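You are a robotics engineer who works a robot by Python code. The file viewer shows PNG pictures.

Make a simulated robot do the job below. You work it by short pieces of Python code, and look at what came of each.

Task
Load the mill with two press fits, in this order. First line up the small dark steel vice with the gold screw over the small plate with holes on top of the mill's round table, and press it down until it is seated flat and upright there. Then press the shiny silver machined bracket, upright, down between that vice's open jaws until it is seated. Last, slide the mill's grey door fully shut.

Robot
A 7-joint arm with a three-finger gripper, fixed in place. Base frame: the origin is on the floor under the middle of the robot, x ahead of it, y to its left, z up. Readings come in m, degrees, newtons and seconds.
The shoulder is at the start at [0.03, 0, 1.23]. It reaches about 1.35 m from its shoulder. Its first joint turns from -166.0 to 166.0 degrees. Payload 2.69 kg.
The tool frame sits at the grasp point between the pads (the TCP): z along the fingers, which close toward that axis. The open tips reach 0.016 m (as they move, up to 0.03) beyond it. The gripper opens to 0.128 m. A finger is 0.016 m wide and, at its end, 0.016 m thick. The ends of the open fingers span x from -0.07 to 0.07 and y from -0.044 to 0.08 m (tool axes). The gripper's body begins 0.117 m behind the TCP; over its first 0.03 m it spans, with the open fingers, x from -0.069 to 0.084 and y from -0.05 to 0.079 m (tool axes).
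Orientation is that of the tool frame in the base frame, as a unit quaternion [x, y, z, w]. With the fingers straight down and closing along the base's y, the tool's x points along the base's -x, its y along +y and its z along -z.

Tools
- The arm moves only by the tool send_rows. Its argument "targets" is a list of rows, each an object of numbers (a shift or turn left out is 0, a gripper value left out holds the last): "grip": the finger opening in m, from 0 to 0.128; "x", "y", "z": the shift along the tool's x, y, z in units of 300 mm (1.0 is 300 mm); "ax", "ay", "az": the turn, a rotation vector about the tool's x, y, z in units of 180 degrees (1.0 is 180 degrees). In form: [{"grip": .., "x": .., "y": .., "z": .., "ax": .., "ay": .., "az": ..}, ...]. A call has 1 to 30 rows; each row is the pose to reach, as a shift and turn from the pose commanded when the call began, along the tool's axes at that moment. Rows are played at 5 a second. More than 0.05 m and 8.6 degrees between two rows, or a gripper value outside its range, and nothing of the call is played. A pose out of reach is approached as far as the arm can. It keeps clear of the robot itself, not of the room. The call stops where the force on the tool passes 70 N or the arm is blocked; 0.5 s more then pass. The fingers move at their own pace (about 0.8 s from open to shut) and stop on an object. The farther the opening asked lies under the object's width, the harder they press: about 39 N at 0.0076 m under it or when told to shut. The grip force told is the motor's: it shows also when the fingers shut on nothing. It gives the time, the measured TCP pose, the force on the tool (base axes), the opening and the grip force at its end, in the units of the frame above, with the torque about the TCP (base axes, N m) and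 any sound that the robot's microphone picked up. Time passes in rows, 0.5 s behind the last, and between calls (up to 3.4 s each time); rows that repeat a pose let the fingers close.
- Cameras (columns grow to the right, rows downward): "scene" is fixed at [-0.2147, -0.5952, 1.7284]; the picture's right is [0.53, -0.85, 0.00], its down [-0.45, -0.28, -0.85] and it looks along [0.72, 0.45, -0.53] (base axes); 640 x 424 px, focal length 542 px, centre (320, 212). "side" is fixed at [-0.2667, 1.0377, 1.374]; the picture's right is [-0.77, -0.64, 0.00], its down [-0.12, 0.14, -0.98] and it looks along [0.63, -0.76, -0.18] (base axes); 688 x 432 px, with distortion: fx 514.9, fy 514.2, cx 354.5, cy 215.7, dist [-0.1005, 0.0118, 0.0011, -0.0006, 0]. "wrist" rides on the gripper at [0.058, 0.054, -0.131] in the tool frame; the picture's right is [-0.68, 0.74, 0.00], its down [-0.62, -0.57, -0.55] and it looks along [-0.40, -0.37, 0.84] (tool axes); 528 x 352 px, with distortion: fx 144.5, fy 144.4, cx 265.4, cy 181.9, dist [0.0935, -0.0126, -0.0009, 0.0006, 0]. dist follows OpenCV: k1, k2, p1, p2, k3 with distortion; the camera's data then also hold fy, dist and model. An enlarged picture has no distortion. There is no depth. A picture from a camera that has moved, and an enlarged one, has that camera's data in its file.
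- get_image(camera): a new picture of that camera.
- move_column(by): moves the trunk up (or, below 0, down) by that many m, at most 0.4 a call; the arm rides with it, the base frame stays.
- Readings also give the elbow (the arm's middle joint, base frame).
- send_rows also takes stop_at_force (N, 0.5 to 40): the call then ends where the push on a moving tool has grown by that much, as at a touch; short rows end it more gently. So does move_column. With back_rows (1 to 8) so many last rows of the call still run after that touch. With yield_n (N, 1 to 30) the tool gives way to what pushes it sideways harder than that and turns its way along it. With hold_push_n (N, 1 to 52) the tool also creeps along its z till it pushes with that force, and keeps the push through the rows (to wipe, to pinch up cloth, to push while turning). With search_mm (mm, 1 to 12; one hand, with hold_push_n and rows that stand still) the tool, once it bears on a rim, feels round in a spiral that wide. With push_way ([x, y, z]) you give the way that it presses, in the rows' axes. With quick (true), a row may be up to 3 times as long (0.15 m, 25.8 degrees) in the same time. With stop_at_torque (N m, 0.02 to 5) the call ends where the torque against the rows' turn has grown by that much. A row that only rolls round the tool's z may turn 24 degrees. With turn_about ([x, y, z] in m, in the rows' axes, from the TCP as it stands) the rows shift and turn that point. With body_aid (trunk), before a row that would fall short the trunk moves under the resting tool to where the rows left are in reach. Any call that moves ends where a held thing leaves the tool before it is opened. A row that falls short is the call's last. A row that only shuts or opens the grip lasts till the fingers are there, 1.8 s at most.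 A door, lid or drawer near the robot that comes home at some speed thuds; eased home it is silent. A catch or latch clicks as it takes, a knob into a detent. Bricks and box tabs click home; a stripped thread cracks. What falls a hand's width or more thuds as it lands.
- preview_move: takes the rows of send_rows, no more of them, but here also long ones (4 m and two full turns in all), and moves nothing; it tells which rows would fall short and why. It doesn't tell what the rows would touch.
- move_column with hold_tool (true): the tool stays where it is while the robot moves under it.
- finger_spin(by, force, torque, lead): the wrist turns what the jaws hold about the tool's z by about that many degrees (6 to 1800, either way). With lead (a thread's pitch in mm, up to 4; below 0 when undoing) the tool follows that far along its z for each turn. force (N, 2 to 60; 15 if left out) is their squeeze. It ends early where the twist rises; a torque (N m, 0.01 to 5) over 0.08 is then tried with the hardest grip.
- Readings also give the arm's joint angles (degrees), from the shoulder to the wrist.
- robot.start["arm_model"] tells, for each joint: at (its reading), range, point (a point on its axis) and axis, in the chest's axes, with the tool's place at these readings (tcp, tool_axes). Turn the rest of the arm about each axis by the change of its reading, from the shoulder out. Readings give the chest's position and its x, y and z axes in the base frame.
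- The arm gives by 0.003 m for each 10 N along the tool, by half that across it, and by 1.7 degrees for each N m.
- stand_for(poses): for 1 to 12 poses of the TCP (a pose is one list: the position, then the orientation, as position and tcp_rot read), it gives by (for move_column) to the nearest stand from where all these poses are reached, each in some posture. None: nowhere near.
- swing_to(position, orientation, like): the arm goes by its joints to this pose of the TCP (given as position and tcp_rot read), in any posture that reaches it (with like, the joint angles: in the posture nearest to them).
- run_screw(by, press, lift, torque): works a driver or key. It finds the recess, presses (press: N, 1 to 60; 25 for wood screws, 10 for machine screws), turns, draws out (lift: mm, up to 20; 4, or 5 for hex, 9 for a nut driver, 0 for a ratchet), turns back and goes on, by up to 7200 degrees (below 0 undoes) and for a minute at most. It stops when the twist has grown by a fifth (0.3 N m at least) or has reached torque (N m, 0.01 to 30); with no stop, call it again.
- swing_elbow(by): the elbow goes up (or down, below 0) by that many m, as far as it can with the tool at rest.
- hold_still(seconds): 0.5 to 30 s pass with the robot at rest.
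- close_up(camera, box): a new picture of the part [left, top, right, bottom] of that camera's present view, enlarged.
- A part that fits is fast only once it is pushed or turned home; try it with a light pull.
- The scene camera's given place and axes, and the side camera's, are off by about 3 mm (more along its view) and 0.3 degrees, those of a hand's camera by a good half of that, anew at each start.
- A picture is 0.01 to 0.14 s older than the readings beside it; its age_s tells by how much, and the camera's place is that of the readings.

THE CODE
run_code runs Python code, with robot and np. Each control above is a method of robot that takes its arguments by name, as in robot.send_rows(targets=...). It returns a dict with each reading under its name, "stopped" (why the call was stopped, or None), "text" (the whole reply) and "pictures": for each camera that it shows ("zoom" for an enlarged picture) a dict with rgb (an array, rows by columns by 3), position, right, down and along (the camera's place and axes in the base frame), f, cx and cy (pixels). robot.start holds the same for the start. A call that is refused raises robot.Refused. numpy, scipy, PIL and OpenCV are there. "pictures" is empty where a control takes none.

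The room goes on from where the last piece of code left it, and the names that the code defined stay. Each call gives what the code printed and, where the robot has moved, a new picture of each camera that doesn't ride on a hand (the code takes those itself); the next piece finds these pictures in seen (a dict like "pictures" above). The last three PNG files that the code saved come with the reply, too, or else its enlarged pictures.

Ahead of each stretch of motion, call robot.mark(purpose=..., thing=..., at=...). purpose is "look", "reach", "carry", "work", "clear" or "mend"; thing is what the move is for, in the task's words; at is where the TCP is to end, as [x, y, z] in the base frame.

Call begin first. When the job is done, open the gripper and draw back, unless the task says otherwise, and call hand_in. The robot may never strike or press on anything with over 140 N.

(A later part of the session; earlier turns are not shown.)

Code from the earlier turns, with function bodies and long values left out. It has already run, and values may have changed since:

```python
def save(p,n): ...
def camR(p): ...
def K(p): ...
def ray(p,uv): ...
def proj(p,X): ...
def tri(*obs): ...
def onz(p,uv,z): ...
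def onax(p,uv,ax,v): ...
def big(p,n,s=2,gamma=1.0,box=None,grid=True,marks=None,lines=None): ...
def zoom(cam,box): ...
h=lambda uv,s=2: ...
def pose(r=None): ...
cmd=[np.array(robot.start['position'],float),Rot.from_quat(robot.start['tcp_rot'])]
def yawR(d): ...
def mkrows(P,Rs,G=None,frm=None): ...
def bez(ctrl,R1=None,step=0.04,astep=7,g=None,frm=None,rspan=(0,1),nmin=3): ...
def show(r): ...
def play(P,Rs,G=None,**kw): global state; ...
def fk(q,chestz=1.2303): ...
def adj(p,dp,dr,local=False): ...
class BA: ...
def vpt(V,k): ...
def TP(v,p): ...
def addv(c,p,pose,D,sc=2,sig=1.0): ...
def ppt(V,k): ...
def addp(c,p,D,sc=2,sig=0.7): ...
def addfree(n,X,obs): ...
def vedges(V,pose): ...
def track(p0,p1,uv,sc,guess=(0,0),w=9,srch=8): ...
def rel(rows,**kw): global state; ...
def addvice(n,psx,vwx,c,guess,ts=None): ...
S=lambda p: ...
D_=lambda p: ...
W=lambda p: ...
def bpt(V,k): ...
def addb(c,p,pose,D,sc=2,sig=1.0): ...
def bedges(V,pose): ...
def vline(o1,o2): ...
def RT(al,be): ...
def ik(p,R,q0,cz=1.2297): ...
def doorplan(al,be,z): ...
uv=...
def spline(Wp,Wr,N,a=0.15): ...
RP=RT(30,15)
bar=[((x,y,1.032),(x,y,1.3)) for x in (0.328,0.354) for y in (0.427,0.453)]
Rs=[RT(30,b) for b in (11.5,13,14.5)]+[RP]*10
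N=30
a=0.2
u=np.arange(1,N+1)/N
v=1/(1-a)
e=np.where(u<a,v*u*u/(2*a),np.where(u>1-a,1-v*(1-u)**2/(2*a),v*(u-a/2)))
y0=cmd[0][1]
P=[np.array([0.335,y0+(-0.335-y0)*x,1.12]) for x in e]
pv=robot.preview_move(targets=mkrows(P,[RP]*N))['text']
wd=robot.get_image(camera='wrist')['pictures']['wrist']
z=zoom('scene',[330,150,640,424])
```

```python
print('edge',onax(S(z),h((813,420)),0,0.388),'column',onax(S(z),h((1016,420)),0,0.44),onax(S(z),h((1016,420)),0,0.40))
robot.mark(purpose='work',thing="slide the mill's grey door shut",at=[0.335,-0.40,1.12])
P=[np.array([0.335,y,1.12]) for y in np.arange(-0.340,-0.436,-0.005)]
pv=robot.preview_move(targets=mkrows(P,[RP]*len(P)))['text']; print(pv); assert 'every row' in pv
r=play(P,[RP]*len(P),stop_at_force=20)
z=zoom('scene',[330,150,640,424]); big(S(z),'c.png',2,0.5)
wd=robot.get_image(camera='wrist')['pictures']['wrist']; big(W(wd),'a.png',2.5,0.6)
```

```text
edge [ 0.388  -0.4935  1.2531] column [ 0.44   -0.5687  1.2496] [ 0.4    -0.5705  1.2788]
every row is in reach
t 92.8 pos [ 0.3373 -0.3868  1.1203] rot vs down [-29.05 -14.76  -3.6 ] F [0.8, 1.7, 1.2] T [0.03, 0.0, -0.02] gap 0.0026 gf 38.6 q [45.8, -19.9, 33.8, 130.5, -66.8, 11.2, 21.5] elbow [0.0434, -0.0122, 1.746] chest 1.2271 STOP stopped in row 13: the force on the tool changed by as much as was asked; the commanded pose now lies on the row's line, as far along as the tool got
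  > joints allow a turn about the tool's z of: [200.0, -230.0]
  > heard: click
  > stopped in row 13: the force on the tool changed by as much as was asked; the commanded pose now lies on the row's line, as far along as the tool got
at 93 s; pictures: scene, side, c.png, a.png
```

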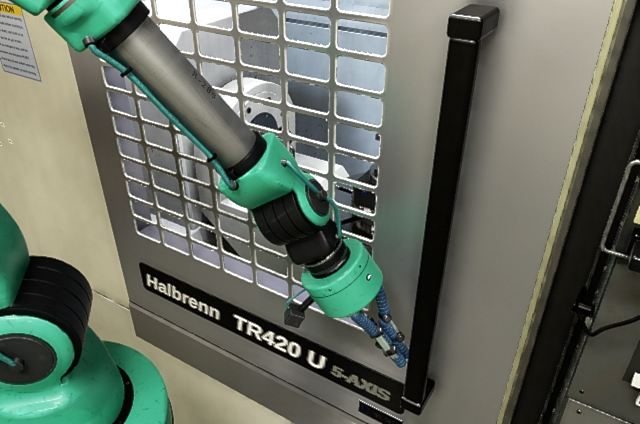

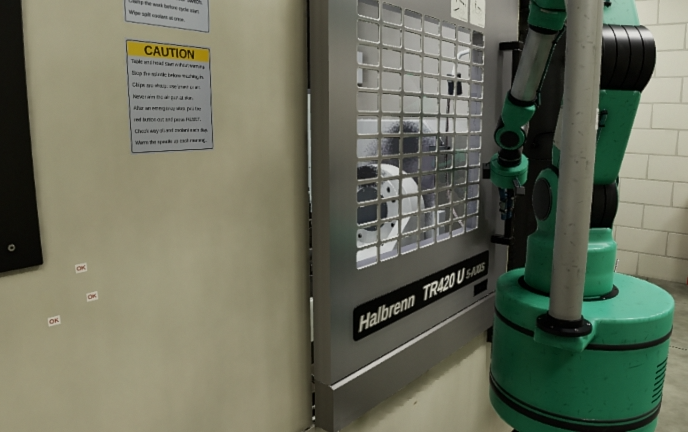

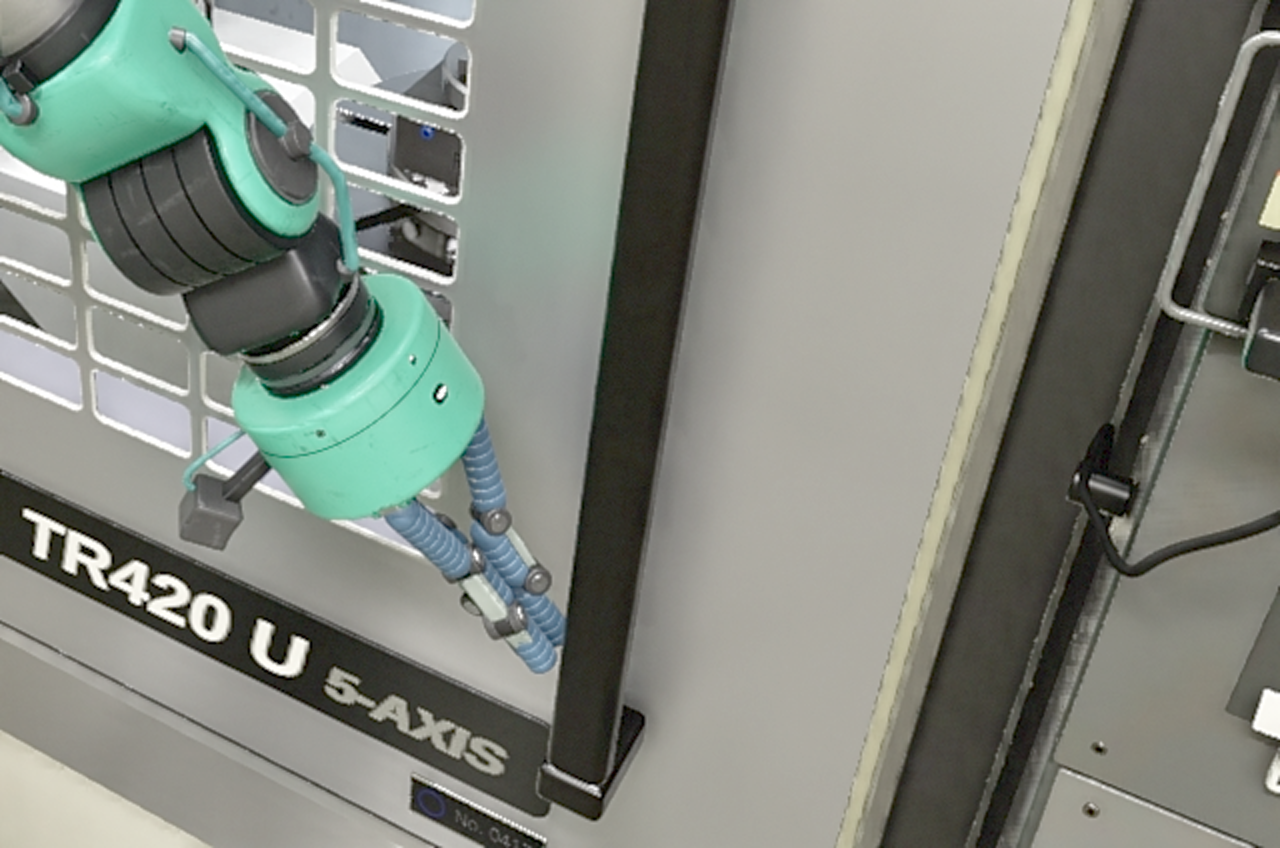

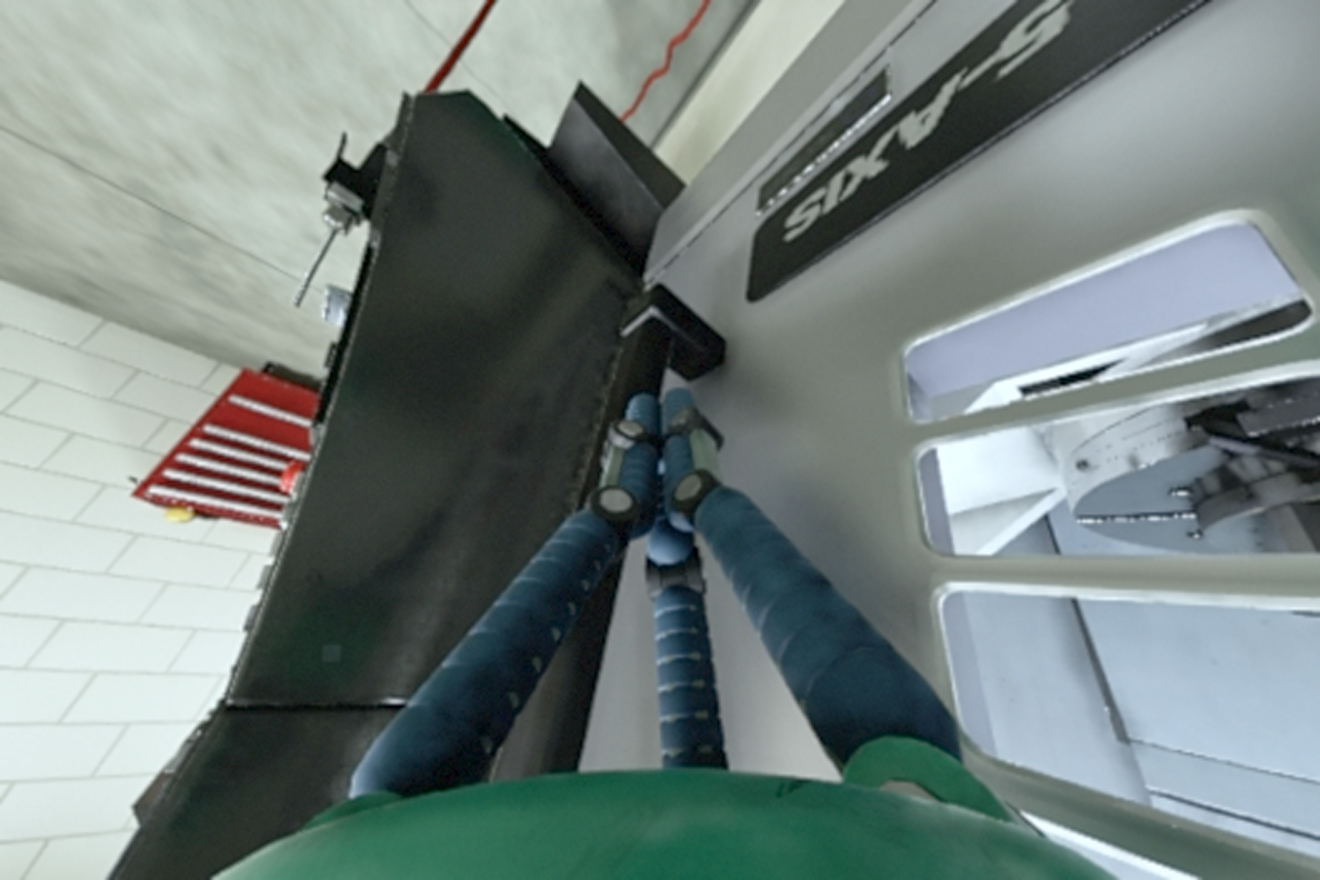

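```python
zc=z
cmd[:]=[np.array([0.335,-0.387,1.12]),RP]
P,Rs,G=bez([[0.33,-0.34,1.125],[0.27,-0.32,1.15],[0.24,-0.31,1.18]],RT(18,6),step=0.035)
G=[None]*4+[0.128]*(len(P)-4)
print(np.round(P,3)); pv=robot.preview_move(targets=mkrows(P,Rs,G))['text']; print(pv); assert 'every row' in pv
robot.mark(purpose='clear',thing="mill's grey door",at=[0.24,-0.31,1.18])
r=play(P,Rs,G)
z=zoom('scene',[330,150,640,424]); big(S(z),'c.png',2,0.5)
for uv in ((432,803),(600,800),(480,760)): print(uv,track(zc,z,uv,2))
wd=robot.get_image(camera='wrist')['pictures']['wrist']; big(W(wd),'a.png',2.5,0.6)
uv=proj(W(wd),[[0.965,-0.115,1.16]])[0]; print(uv)
if 0<uv[0]<528 and 0<uv[1]<352:
    l=np.clip(uv[0]-50,0,428);t=np.clip(uv[1]-33,0,285); big(zoom('wrist',[l,t,l+100,t+67]),'b.png',2.5,0.6)
```

```text
[[ 0.333 -0.377  1.122]
 [ 0.319 -0.352  1.129]
 [ 0.296 -0.334  1.141]
 [ 0.27  -0.321  1.156]
 [ 0.248 -0.313  1.173]
 [ 0.24  -0.31   1.18 ]]
would fall short: row 6 (row 6: the arm would meet the robot's body; short by 0.011 m and 1.0 degrees; the last pose is in reach with the trunk moved by 0.05 m; with body_aid the robot looks for a place from which the rows are in reach)
Traceback (most recent call last):
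  File "code51", line 6, in <module>
    print(np.round(P,3)); pv=robot.preview_move(targets=mkrows(P,Rs,G))['text']; print(pv); assert 'every row' in pv
                                                                                                   ^^^^^^^^^^^^^^^^^
AssertionError
at 93 s; pictures: scene, side
```

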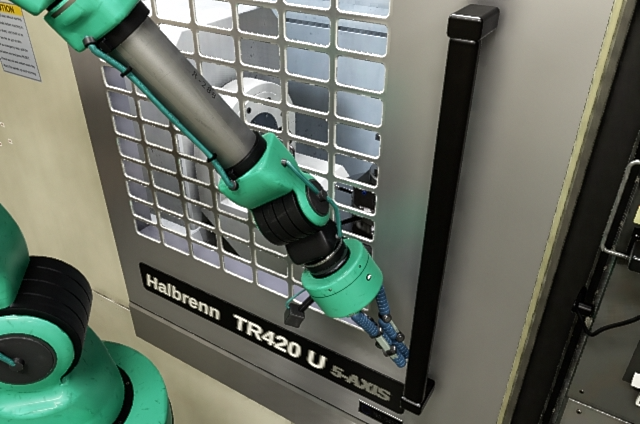

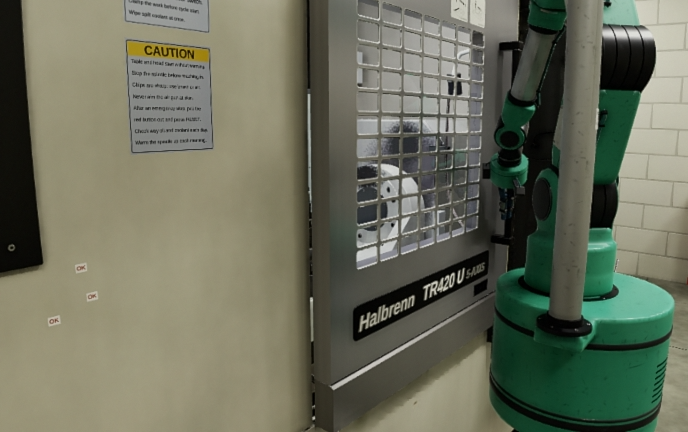

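```python
for end,R1 in (([0.24,-0.325,1.15],RT(4,0)),([0.25,-0.32,1.14],RT(4,0)),([0.26,-0.30,1.14],RT(10,0))):
    P,Rs,G=bez([[0.33,-0.345,1.122],[0.28,-0.33,1.13],end],R1,step=0.03,astep=5,rspan=(0.1,1))
    G=[None]*6+[0.128]*(len(P)-6)
    pv=robot.preview_move(targets=mkrows(P,Rs,G))['text']; print(end,pv)
    if 'every row' in pv: break
assert 'every row' in pv
for p,R,g in zip(P,Rs,G): print(p.round(3),(p+R.apply([0,0,-.13])).round(3),(p+R.apply([0,0,-.28])).round(3),g)
robot.mark(purpose='clear',thing="mill's grey door",at=end)
r=play(P,Rs,G)
z=zoom('scene',[330,150,640,424]); big(S(z),'c.png',2,0.5)
for uv in ((432,803),(600,800),(480,760)): print(uv,track(zc,z,uv,2))
wd=robot.get_image(camera='wrist')['pictures']['wrist']; big(W(wd),'a.png',2.5,0.6)
uv=proj(W(wd),[[0.965,-0.115,1.16]])[0]; print(uv)
if 0<uv[0]<528 and 0<uv[1]<352:
    l=np.clip(uv[0]-50,0,428);t=np.clip(uv[1]-33,0,285); big(zoom('wrist',[l,t,l+100,t+67]),'b.png',2.5,0.6)
else: big(zoom('scene',[330,92,437,163]),'b.png',2,0.6)
```

```text
[0.24, -0.325, 1.15] every row is in reach
[ 0.334 -0.383  1.12 ] [ 0.305 -0.318  1.229] [ 0.272 -0.243  1.354] None
[ 0.33  -0.371  1.121] [ 0.302 -0.308  1.231] [ 0.27  -0.235  1.358] None
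[ 0.32  -0.356  1.124] [ 0.296 -0.301  1.239] [ 0.268 -0.238  1.372] None
[ 0.305 -0.345  1.127] [ 0.286 -0.299  1.247] [ 0.263 -0.246  1.386] None
[ 0.289 -0.337  1.131] [ 0.274 -0.3    1.255] [ 0.257 -0.258  1.398] None
[ 0.272 -0.331  1.137] [ 0.262 -0.304  1.264] [ 0.251 -0.273  1.41 ] None
[ 0.255 -0.327  1.143] [ 0.25  -0.31   1.272] [ 0.245 -0.289  1.42 ] 0.128
[ 0.244 -0.325  1.148] [ 0.243 -0.314  1.278] [ 0.241 -0.301  1.427] 0.128
[ 0.24  -0.325  1.15 ] [ 0.24  -0.316  1.28 ] [ 0.24  -0.305  1.429] 0.128
t 95.4 pos [ 0.2427 -0.326   1.1514] rot vs down [-4.13 -0.11  0.34] F [-0.2, -0.9, 0.1] T [0.04, 0.06, 0.01] gap 0.1281 gf 0.0 q [55.4, -8.7, 6.9, 139.1, -3.4, 39.3, -53.2] elbow [0.0271, 0.0021, 1.7752] chest 1.2255 STOP None
  > joints allow a turn about the tool's z of: [220.0, -120.0]
(432, 803) (array([432., 803.]), 1.0)
(600, 800) (array([600., 800.]), 1.0)
(480, 760) (array([480., 760.]), 1.0)
[575.0261 343.0688]
at 95 s; pictures: scene, side, c.png, a.png, b.png
```

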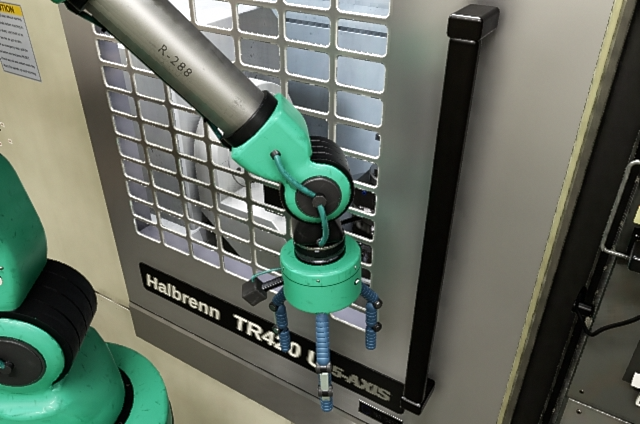

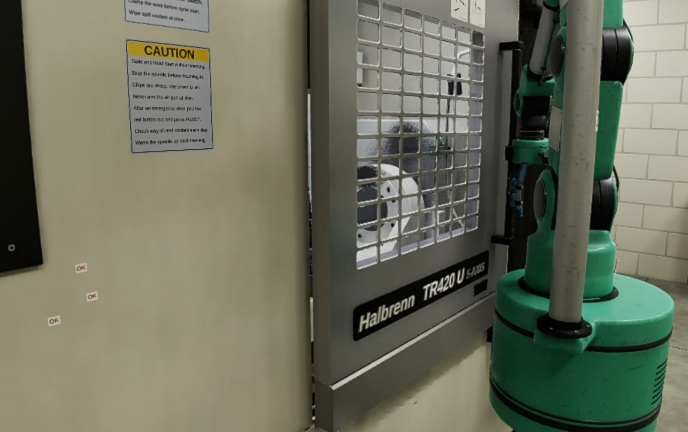

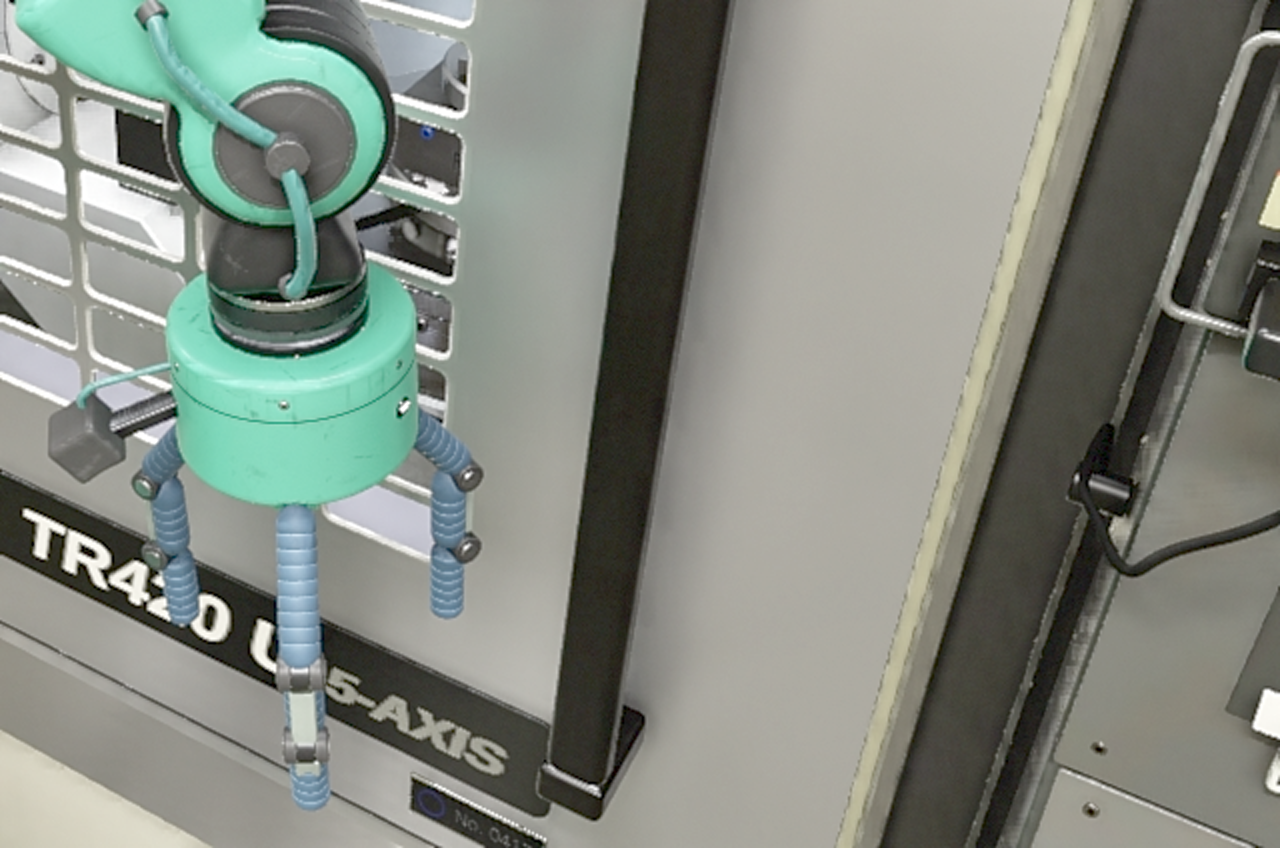

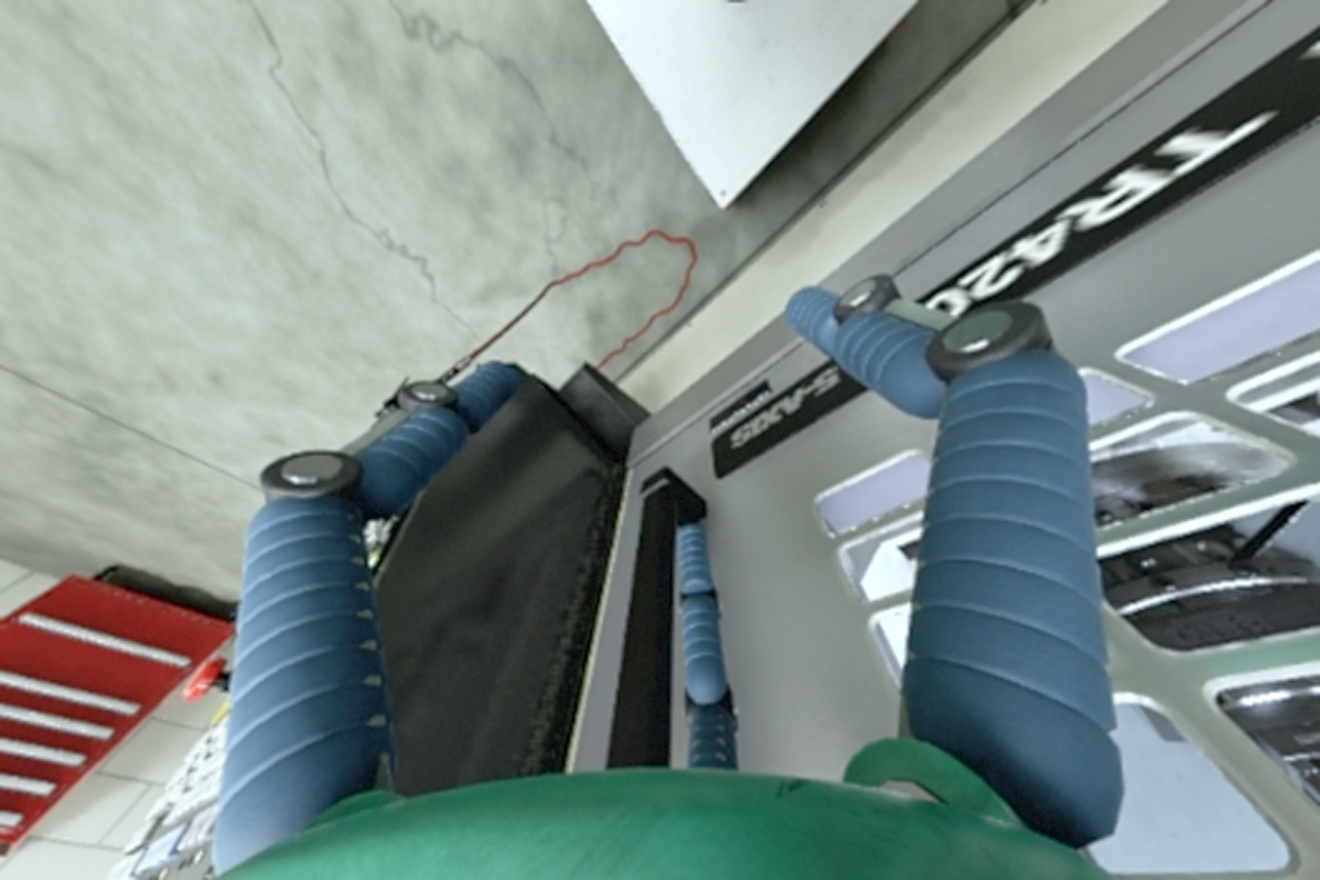

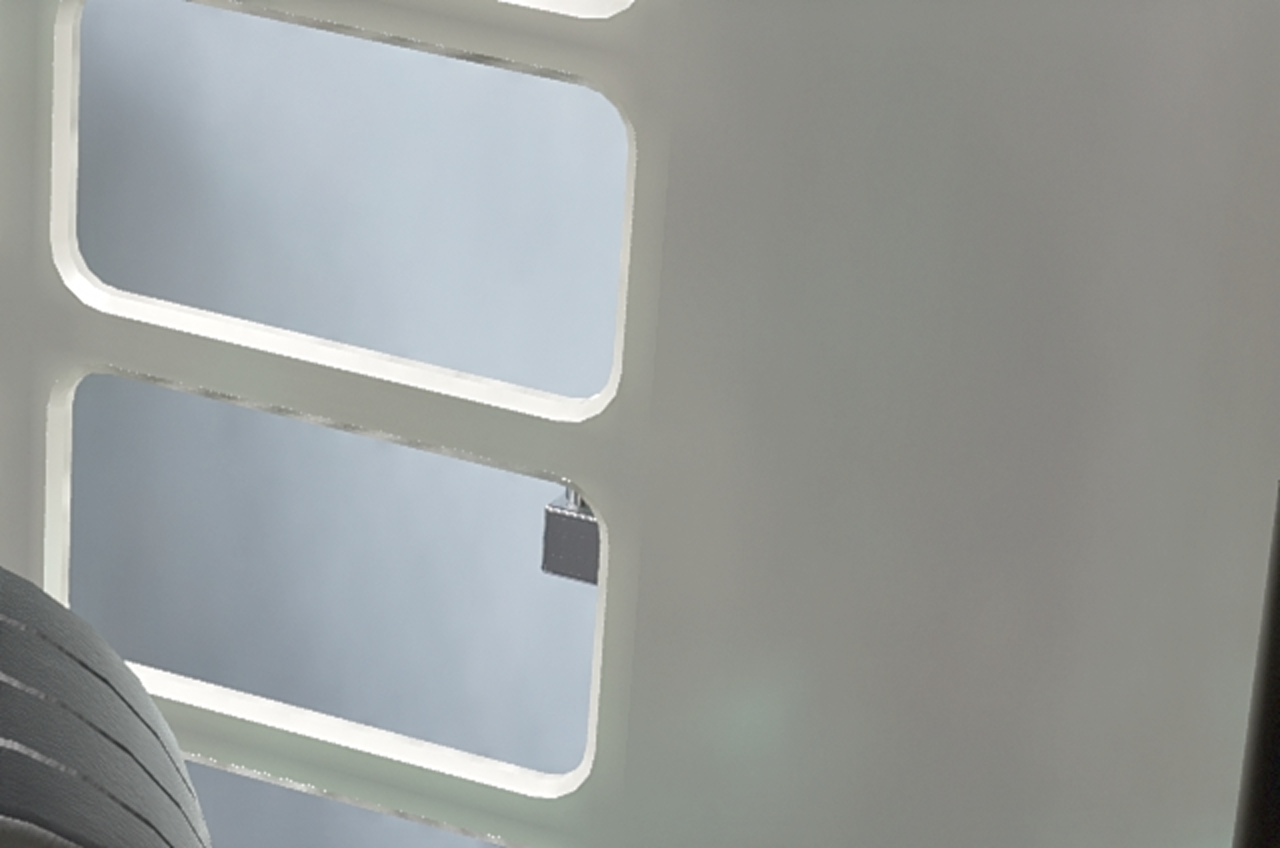

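Request:
hand_in()

```text
Handed in.
```

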